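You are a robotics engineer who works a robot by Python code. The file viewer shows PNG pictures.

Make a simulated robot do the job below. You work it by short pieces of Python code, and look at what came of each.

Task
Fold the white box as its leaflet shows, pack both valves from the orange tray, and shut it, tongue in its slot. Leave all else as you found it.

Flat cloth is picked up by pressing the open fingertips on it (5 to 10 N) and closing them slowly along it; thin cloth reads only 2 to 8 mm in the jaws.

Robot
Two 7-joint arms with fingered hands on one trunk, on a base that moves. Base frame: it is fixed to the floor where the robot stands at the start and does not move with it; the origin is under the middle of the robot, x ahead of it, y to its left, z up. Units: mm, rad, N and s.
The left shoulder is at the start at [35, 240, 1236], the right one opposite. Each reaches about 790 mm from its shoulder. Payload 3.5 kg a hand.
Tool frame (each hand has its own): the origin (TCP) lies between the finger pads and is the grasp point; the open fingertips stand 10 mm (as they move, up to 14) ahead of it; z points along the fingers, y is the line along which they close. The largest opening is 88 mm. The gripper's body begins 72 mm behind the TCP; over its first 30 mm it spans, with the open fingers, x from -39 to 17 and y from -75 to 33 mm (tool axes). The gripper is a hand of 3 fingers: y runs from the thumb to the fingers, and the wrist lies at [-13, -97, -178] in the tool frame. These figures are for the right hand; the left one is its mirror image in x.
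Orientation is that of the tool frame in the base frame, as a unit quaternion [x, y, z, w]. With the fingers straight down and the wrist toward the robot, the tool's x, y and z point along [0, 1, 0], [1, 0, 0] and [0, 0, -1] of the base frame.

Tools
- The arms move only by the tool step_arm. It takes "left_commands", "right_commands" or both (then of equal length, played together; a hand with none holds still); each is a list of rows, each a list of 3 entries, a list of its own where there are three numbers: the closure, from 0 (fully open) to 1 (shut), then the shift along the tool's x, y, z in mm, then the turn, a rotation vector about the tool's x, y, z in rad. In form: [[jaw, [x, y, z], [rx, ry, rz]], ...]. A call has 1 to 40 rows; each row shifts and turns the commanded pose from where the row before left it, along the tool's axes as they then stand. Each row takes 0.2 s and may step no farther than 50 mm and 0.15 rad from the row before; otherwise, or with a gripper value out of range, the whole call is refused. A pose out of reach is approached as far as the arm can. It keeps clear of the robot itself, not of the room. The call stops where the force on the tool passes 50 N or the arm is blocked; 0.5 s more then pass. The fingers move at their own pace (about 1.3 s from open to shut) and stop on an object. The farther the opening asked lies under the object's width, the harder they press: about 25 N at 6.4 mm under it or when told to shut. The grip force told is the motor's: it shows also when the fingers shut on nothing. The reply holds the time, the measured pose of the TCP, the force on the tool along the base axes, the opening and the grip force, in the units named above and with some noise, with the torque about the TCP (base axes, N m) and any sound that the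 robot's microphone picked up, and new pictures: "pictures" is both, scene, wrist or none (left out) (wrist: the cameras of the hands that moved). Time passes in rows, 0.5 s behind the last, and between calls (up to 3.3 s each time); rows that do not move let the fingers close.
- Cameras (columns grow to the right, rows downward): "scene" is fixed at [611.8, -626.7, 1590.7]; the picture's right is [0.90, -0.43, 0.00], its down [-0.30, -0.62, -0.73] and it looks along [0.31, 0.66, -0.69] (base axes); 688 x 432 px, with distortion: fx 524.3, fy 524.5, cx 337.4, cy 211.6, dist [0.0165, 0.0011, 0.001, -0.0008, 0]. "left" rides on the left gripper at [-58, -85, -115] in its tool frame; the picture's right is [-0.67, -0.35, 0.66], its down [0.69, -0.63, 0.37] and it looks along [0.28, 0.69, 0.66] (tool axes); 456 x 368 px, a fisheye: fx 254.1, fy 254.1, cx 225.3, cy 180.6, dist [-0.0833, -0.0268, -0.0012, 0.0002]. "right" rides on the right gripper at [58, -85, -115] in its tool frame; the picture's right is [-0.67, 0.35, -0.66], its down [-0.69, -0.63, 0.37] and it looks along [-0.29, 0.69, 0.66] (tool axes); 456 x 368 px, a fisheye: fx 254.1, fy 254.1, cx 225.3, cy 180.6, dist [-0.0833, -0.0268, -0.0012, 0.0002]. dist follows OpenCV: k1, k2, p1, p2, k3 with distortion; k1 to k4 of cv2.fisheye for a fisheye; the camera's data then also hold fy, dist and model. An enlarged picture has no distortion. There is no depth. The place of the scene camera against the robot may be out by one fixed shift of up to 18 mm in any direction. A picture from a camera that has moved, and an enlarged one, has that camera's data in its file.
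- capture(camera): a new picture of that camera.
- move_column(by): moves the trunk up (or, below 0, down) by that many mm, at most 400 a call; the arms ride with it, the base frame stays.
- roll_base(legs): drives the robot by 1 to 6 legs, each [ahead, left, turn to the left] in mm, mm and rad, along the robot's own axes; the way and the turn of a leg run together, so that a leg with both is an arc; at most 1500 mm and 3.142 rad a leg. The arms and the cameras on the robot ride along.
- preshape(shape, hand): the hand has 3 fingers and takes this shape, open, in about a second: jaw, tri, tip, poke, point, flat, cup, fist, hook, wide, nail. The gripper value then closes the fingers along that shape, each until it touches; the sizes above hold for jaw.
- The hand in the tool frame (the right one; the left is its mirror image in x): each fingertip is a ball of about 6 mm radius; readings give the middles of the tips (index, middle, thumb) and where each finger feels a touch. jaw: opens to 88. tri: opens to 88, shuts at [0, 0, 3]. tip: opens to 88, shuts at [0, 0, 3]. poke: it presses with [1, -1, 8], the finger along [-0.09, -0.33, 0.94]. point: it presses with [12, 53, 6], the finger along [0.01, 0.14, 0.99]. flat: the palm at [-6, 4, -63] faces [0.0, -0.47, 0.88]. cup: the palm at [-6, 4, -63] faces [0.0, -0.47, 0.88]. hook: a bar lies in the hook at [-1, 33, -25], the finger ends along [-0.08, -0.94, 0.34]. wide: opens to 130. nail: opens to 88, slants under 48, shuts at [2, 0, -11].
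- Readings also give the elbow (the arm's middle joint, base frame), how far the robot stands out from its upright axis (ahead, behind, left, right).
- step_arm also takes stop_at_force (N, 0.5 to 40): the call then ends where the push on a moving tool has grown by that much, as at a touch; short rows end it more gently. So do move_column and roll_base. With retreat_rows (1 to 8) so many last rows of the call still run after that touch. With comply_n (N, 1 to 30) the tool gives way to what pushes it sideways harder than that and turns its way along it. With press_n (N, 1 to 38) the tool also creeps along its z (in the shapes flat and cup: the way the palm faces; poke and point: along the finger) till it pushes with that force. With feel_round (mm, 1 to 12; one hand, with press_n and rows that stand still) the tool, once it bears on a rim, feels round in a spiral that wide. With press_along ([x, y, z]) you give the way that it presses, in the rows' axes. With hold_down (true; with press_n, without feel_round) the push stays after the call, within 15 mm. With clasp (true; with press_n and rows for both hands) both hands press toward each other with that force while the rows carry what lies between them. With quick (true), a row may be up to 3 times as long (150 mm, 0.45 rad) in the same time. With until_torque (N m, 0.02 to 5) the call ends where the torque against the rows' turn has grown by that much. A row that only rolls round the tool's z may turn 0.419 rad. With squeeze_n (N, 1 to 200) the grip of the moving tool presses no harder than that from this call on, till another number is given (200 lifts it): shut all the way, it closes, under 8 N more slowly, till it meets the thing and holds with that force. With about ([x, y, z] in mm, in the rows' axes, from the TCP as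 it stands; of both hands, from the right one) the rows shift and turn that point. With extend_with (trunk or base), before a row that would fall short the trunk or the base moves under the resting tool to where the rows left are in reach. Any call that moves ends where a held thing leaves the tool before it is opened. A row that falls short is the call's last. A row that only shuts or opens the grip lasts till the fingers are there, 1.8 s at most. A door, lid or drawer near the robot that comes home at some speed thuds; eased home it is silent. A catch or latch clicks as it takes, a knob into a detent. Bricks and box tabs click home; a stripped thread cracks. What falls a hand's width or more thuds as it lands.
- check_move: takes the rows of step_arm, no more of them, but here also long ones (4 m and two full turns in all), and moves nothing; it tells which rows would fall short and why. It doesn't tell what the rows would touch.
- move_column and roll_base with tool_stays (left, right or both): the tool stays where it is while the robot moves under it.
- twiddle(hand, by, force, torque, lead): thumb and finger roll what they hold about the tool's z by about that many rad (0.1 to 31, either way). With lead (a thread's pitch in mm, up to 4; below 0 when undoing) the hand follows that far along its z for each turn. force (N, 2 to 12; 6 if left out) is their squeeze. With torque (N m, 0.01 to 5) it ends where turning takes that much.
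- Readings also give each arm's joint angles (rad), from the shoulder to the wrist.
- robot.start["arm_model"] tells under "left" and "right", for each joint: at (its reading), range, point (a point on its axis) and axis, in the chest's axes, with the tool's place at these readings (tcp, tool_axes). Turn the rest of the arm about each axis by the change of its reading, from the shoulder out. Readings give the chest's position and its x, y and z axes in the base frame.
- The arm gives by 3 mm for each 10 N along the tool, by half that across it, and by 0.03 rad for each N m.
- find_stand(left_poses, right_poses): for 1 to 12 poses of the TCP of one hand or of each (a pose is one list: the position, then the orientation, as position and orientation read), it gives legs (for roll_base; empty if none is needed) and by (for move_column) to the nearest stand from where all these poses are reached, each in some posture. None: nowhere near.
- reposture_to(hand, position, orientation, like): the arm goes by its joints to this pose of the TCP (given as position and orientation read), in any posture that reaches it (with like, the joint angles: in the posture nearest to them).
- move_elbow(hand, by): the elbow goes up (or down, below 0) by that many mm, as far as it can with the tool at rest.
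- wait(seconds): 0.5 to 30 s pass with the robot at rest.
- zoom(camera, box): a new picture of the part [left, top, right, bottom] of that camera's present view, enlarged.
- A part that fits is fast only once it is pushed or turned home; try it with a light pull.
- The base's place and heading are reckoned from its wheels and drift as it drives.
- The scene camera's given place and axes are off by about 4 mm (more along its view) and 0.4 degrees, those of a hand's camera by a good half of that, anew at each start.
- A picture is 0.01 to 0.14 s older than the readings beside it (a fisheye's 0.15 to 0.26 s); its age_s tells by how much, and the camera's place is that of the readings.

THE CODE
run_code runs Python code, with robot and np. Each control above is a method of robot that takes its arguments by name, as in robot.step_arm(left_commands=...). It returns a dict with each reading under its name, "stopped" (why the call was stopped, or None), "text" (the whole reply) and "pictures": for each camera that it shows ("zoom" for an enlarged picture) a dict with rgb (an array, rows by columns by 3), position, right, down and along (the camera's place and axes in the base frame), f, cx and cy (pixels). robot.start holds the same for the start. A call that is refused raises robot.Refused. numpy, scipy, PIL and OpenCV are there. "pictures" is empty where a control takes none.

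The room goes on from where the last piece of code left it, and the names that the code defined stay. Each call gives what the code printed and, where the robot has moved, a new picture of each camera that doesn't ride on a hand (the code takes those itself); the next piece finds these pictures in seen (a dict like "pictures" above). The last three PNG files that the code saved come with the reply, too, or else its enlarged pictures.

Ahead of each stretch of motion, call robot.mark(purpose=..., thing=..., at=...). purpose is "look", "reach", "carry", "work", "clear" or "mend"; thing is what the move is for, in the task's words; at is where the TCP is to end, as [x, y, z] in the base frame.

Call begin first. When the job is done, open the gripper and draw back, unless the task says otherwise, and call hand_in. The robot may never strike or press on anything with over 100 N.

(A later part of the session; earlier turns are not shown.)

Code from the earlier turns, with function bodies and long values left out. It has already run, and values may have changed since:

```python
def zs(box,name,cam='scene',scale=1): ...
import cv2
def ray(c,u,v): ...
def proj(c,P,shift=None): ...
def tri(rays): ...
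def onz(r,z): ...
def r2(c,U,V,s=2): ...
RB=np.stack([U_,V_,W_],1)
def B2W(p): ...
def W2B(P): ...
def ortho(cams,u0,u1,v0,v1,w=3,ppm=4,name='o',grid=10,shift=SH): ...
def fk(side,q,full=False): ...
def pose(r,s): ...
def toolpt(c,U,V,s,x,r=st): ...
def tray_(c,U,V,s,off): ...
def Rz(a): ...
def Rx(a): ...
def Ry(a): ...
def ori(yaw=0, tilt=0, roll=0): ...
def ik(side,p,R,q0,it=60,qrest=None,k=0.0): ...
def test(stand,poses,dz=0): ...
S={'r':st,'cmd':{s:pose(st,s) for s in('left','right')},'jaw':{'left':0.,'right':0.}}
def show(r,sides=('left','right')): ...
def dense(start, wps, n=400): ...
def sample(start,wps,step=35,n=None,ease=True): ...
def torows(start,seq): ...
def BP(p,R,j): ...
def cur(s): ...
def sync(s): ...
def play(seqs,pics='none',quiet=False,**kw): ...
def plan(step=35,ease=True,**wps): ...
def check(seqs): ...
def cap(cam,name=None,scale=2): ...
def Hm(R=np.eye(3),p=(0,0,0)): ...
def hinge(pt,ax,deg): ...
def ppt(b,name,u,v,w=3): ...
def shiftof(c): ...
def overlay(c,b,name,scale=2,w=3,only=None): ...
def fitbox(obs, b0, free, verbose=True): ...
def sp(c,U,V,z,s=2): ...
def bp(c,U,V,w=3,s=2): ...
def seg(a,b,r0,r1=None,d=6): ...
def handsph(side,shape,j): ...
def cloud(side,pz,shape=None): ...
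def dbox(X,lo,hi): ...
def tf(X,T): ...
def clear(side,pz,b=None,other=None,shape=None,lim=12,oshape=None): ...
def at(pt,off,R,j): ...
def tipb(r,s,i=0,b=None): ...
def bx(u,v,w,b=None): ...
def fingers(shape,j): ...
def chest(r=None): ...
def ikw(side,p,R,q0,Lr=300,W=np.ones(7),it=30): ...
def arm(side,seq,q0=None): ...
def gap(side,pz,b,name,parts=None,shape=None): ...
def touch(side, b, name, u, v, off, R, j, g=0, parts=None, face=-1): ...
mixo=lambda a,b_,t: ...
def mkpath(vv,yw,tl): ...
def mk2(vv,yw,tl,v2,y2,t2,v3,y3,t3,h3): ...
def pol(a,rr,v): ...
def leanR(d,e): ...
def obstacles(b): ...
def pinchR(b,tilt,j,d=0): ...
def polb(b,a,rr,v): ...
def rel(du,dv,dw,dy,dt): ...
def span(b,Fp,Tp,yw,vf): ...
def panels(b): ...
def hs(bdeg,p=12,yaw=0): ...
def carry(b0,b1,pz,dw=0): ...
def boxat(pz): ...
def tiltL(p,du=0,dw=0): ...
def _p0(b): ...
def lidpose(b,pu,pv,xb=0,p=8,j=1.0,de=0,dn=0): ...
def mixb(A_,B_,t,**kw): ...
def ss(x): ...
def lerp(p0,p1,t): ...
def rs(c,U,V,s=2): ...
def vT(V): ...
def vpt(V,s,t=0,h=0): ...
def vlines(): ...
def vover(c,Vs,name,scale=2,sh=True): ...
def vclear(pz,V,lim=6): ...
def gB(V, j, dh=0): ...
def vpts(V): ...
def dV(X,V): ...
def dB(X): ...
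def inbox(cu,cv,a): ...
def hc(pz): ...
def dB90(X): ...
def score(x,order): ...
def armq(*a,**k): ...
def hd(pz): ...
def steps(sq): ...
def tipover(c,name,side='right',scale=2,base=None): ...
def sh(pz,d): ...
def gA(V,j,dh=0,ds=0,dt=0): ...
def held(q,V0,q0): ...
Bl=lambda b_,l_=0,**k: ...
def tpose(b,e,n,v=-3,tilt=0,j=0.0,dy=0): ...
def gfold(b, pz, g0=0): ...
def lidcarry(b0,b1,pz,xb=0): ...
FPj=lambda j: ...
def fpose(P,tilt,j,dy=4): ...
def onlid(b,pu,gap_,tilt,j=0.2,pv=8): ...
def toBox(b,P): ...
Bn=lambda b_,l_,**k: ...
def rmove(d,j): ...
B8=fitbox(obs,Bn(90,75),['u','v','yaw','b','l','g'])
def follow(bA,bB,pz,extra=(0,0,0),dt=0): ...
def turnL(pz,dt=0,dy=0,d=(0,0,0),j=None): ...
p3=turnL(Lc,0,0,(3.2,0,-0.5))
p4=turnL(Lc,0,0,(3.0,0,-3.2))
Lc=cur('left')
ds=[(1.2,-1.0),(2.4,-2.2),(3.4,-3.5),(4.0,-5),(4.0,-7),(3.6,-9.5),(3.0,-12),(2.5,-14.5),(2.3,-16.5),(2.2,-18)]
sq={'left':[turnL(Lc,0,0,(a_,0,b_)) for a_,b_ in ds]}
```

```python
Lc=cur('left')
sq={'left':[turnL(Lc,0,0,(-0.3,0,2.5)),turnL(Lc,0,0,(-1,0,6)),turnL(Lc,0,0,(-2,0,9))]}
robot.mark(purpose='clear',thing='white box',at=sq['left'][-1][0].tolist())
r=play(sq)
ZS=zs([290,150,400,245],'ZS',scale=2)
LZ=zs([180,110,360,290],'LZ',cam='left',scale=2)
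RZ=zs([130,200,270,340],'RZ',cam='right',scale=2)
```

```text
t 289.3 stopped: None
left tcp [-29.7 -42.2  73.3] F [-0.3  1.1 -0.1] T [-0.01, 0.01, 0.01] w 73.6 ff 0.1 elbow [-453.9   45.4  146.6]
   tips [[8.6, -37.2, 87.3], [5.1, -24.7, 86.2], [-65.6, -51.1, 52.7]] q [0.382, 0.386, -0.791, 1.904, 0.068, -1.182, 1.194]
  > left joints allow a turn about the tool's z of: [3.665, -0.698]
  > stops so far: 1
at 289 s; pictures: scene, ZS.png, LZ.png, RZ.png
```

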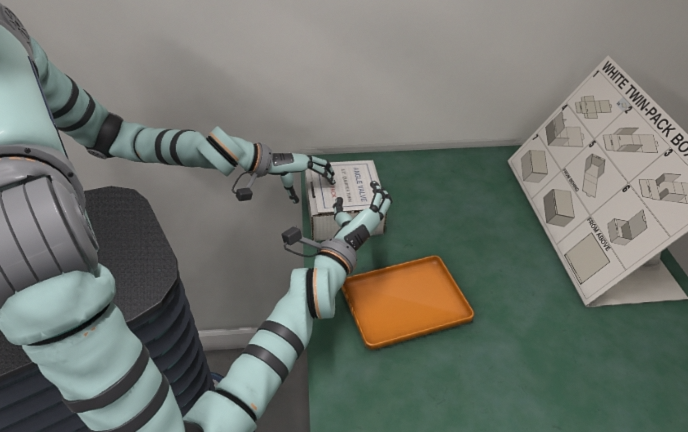

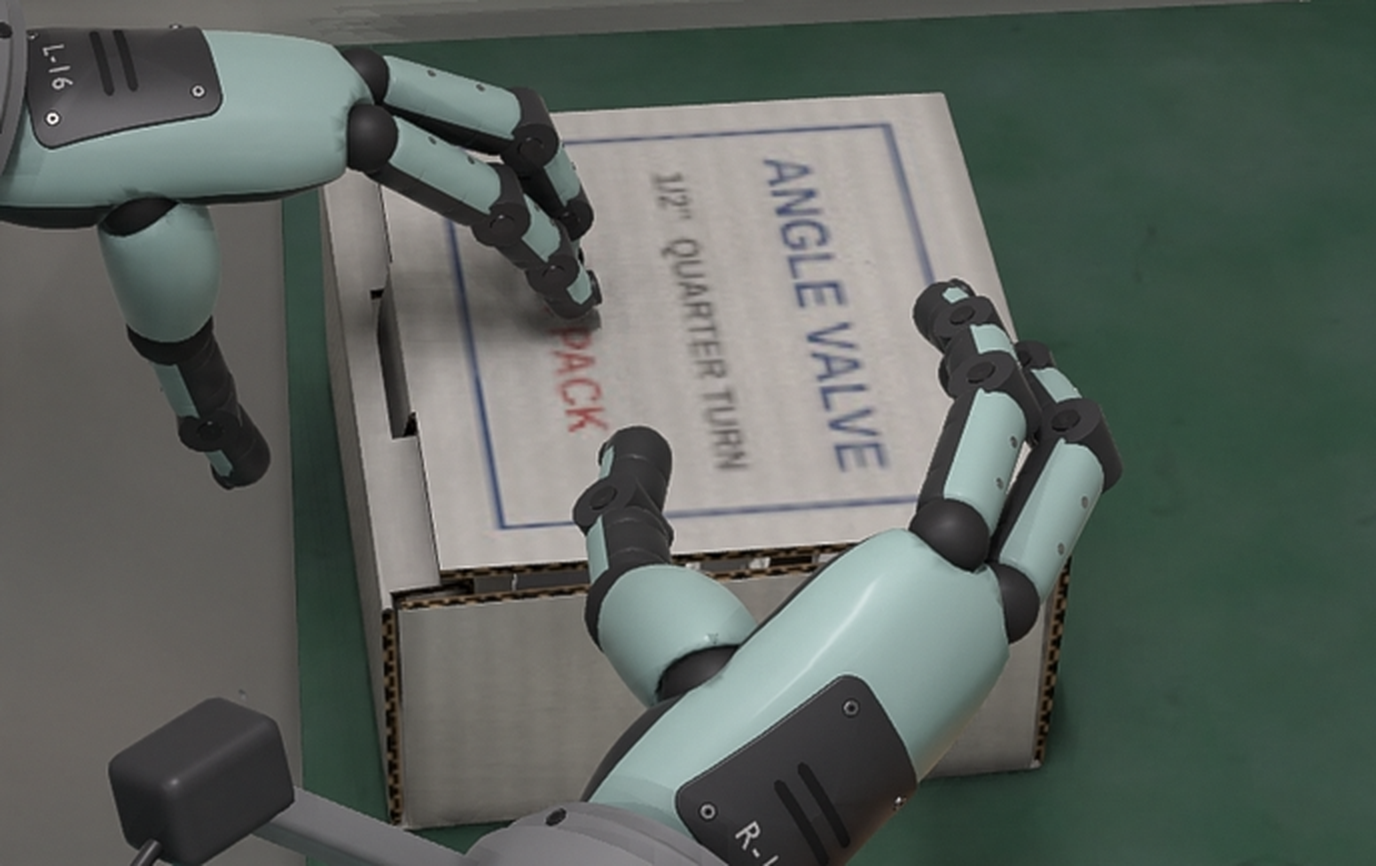

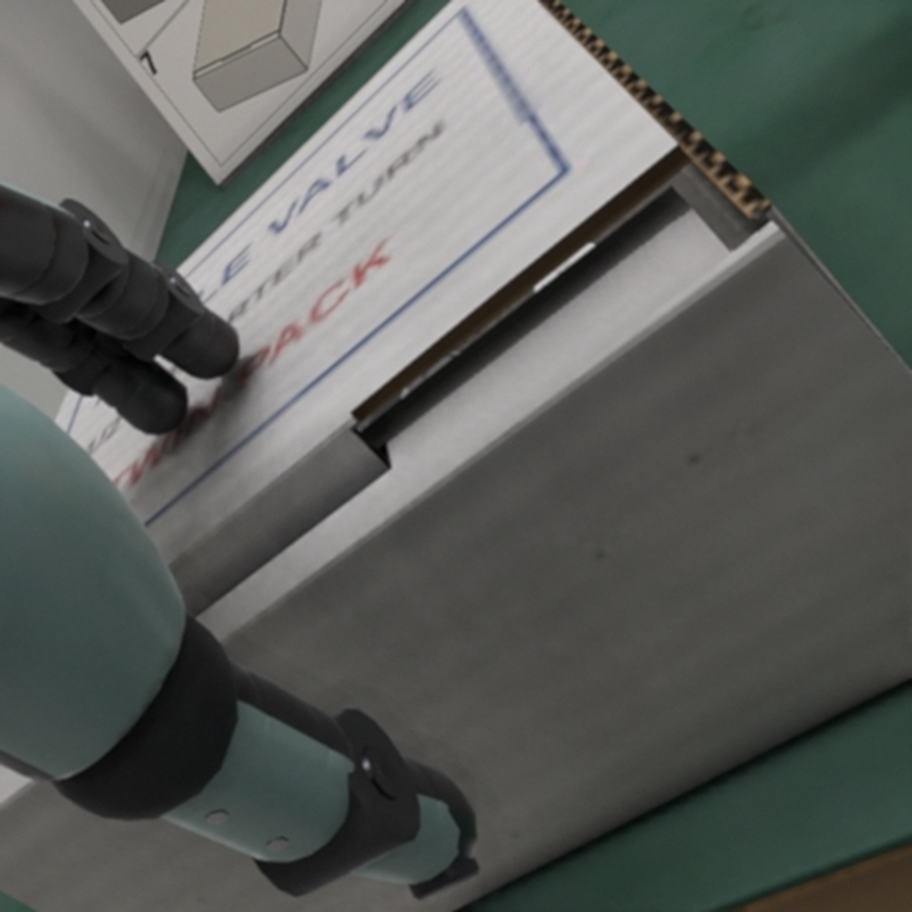

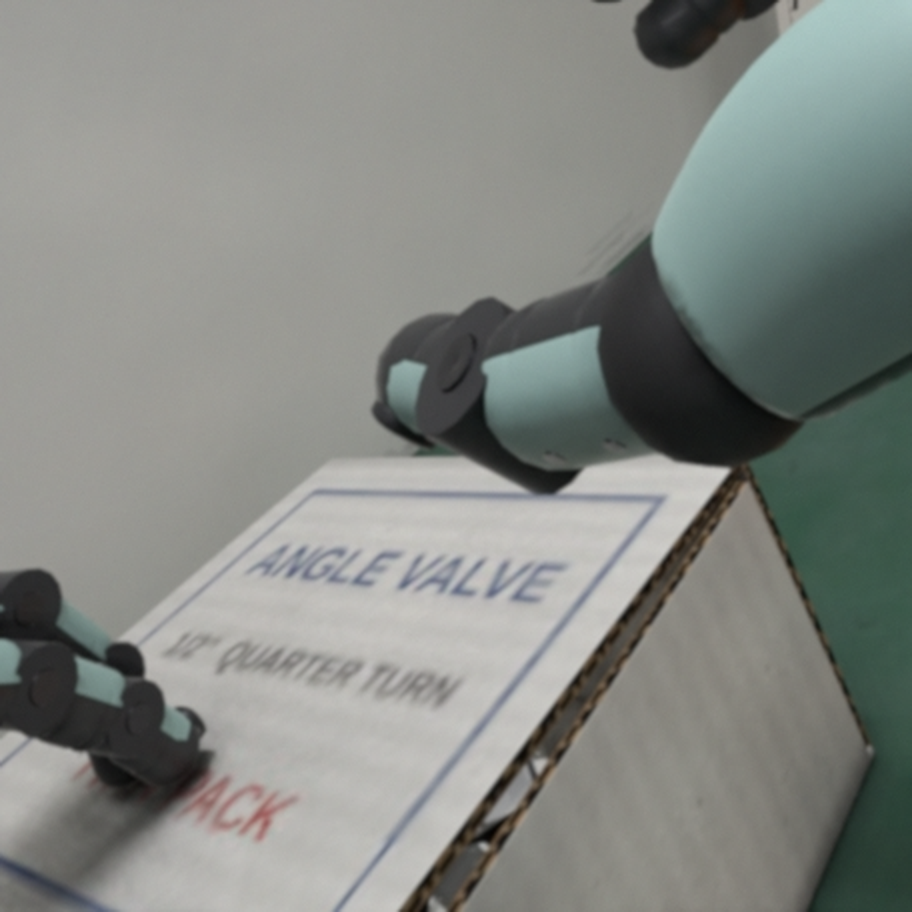

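```python
obs=[(ZS,2,441,570,'l',347.2,-76.3,0),(ZS,2,943,93,'l',212.3,76.3,0),(ZS,2,1035,768,'sR',139.7,-76.5,0),(ZS,2,371,291,'t',-75.5,25.3,0),(ZS,2,392,438,'t',-75.5,-25.3,0),(ZS,2,416,412,'l',347.2,-24,0)]
B9=fitbox(obs,dict(B8,b=89,l=89),['u','v','yaw','b','l'])
print('lid front underside',toBox(B9,ppt(B9,'l',347.2,0,3)))
ZT0=zs([305,185,335,225],'ZT0',scale=2)
r=robot.wait(seconds=8); S['r']=r; show(r,('left',))
ZT1=zs([305,185,335,225],'ZT1',scale=2)
def shiftpx(a,b,box):
    x0,y0,x1,y1=box; A=cv2.cvtColor(a['rgb'],cv2.COLOR_RGB2GRAY)[y0:y1,x0:x1].astype(np.float32); B=cv2.cvtColor(b['rgb'],cv2.COLOR_RGB2GRAY)[y0:y1,x0:x1].astype(np.float32)
    return cv2.phaseCorrelate(cv2.GaussianBlur(A,(0,0),1.5),cv2.GaussianBlur(B,(0,0),1.5),cv2.createHanningWindow(A.shape[::-1],cv2.CV_32F))
```

```text
{'u': -37.51, 'v': -45.28, 'yaw': 5.19, 'f': 90, 't': 90, 'i': 90, 'sL': 89, 'sR': 89, 'eL': 90, 'eR': 90, 'pitch': 0, 'w': 0, 'roll': 0, 'b': 88.86, 'l': 89.86, 'g': 90.79} res [0.6 0.6 0.7 0.3 0.2 0.6]
lid front underside [ 8.  -0.  73.8]
t 297.3 stopped: None
left tcp [-29.7 -42.1  72.9] F [-0.2  0.   0.4] T [0.0, -0.01, 0.01] w 73.9 ff 0.0 elbow [-453.9   45.4  146.6]
   tips [[8.6, -37.1, 86.9], [5.4, -23.3, 86.3], [-65.5, -51.0, 52.3]] q [0.382, 0.386, -0.791, 1.902, 0.068, -1.182, 1.196]
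  > left_mean force: [-0.01, -0.04, 0.02]
  > right_mean force: [-0.04, -0.03, -0.01]
  > stops so far: 1
at 297 s; pictures: scene, ZT0.png, ZT1.png
```

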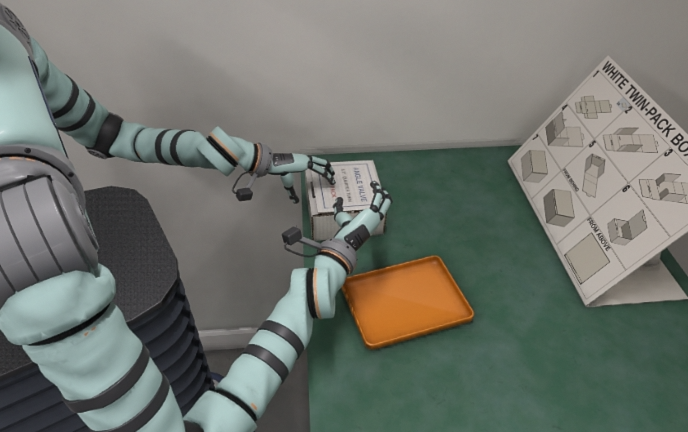

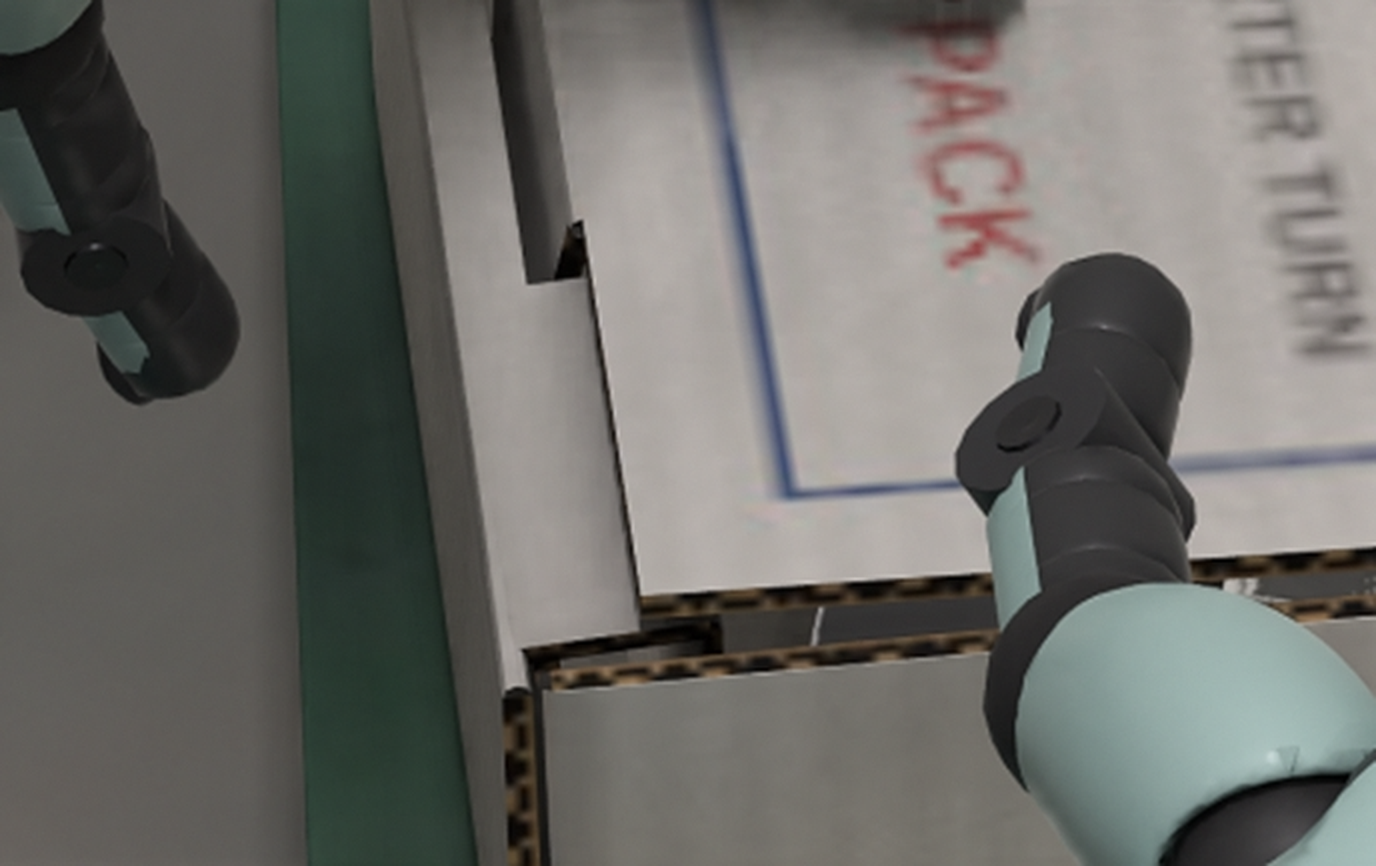

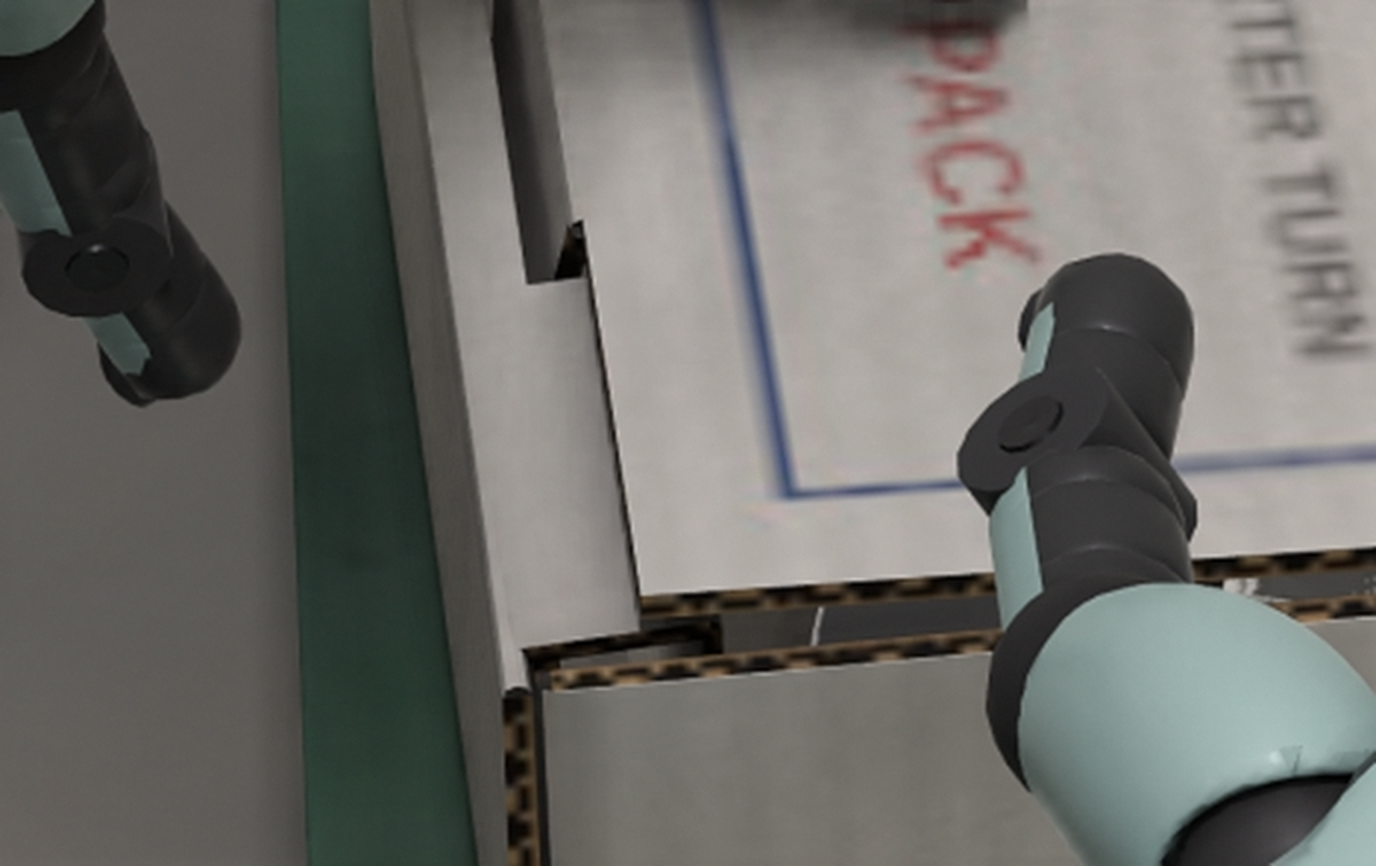

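```python
Lc=cur('left'); Rc=cur('right'); BF9=dict(B9,g=88)
lw=[turnL(Lc,-3,2,(-8,0,25)),BP((-70,-20,150),ori(22,12),0.05),BP((-100,0,175),ori(30,5),0.0)]
rw=[(B2W((15,-245,200)),RB@hs(100,14,5),0.0)]
sq=plan(step=26,left=lw,right=rw); steps(sq)
q_,E,_=arm('left',sq['left']); arm('right',sq['right'])
print([clear('left',q,BF9,other=o,lim=10) for q,o in zip(sq['left'],sq['right'])],clear('right',rw[-1],BF9,lim=60))
if E[:,1].max()<72:
    robot.mark(purpose='clear',thing='white box',at=lw[-1][0].tolist())
    r=play(sq)
    ZS=zs([285,135,495,355],'ZS',scale=2)
    ZB=zs([290,150,400,245],'ZB',scale=2)
    L2=cap('left','left',2)
```

```text
left [(8, 0.02), (20, 0.05), (22, 0.08), (25, 0.08), (22, 0.08), (19, 0.08), (16, 0.07), (5, 0.02)]
right [(4, 0.01), (11, 0.03), (13, 0.04), (13, 0.04), (13, 0.04), (13, 0.04), (11, 0.03), (4, 0.01)]
left elbow max v 47 min w 145 end [-406.9   18.8  151.2] wrist max v -45 end [-203.2  -45.   343.7] err 0 q [0.45, 0.21, -0.42, 2.2, 0.82, -2.32, 1.44]
right elbow max v -604 min w 144 end [-230.9 -660.7  159.5] wrist max v -367 end [ -70.1 -428.8  213.4] err 0 q [-0.13, 0.58, -0.24, 2.25, 0.53, -0.42, 1.49]
['', '', '', '', '', '', '', ''] 
  off right [-1.8  1.9  1.2] 0.7
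t 299.3 stopped: None
left tcp [-98.7   0.9 174.5] F [-0.5  0.3 -0.9] T [0.01, 0.01, -0.01] w 88.1 ff 0.2 elbow [-403.9   17.7  151. ]
   tips [[-52.9, 21.7, 175.9], [-60.4, 34.5, 175.3], [-143.1, -24.5, 170.9]] q [0.461, 0.206, -0.414, 2.203, 0.845, -2.347, 1.447]
right tcp [  13.2 -243.1  201.2] F [-0.4  0.5  0. ] T [-0.02, 0.02, -0.02] w 81.7 ff 0.1 elbow [-230.6 -662.2  160.1]
   tips [[60.0, -234.6, 215.0], [64.2, -237.1, 200.6], [-35.8, -246.8, 192.6]] q [-0.134, 0.586, -0.243, 2.265, 0.538, -0.442, 1.494]
  > left joints allow a turn about the tool's z of: [5.585, -0.524]
  > right joints allow a turn about the tool's z of: [1.222, -5.236]
  > stops so far: 1
at 303 s; pictures: scene, ZS.png, ZB.png, left.png
```

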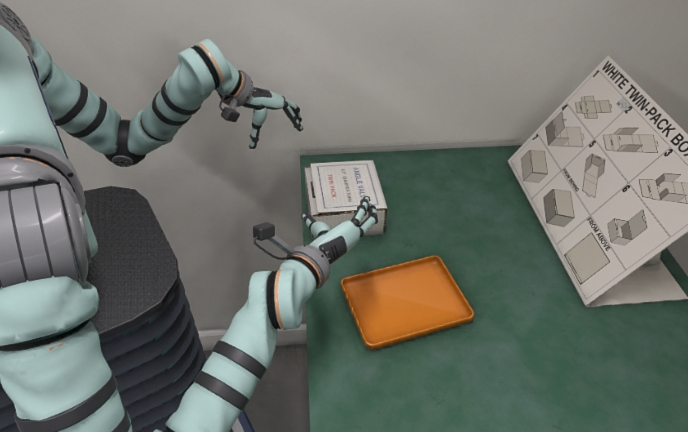

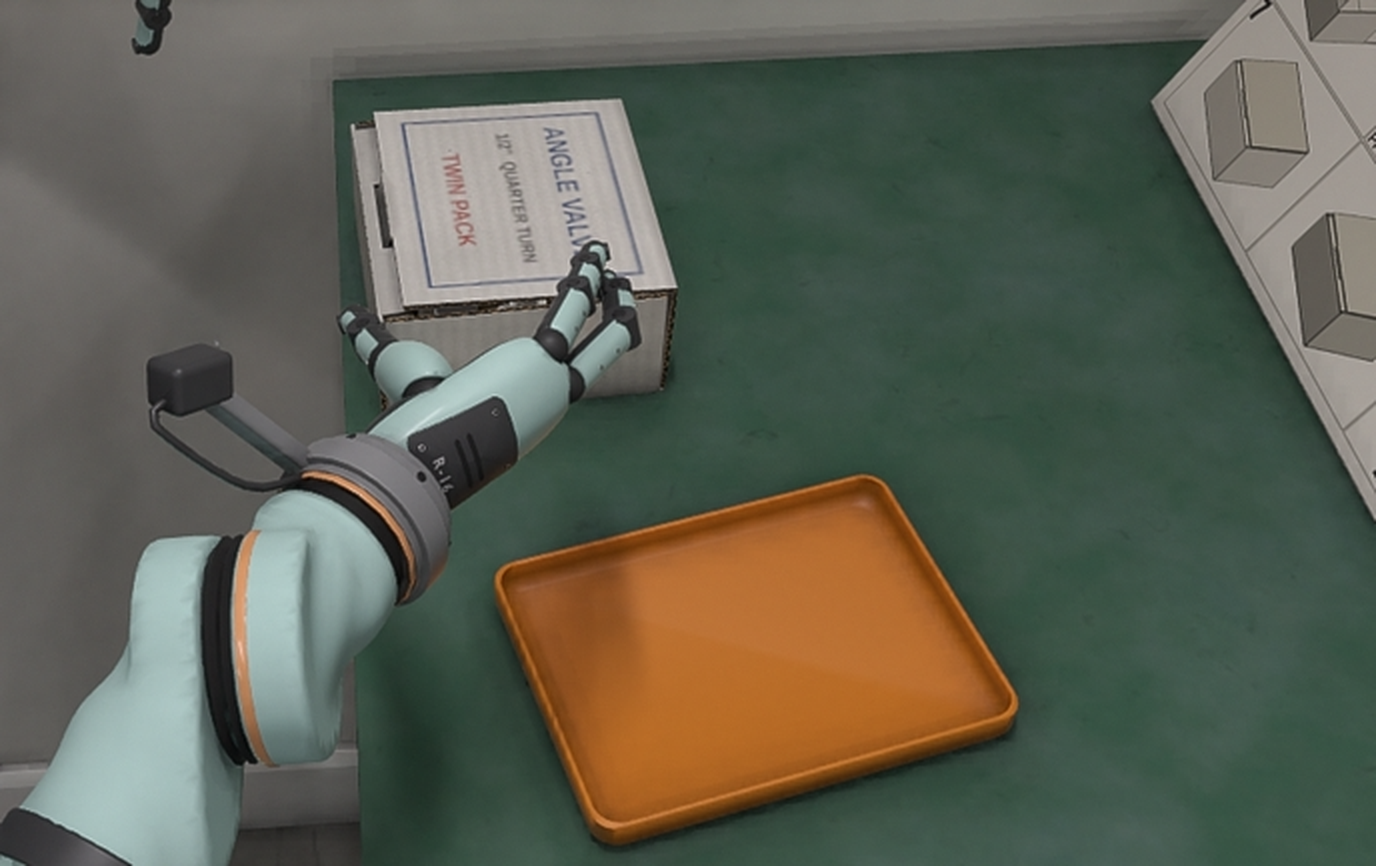

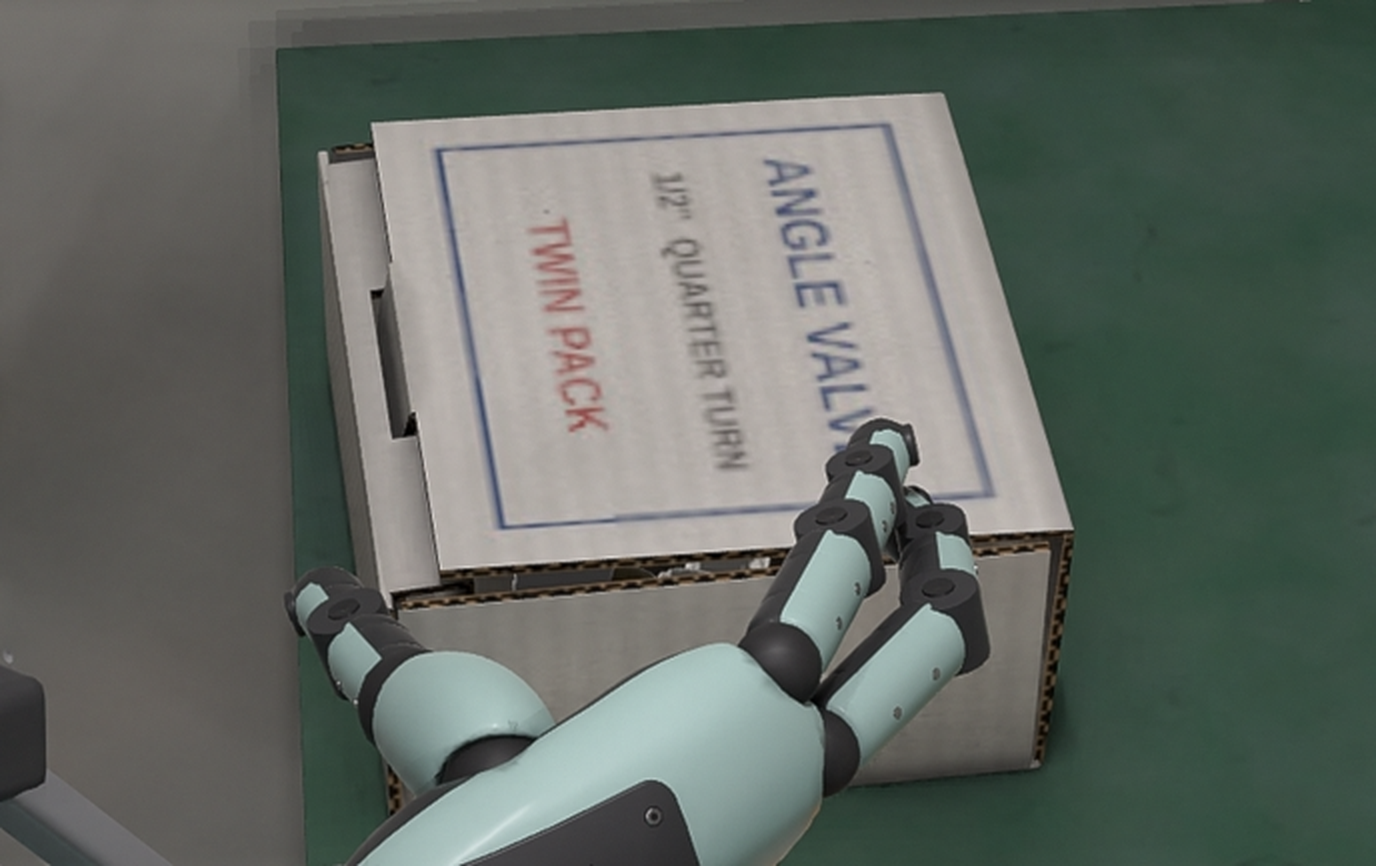

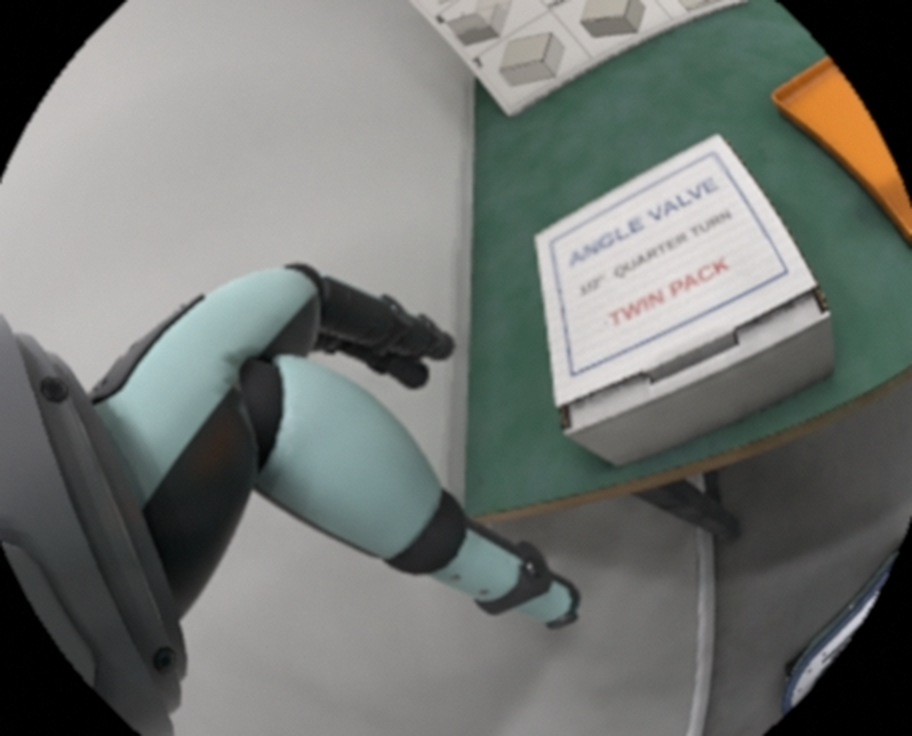

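Request:
hand_in()

```text
Handed in.
```

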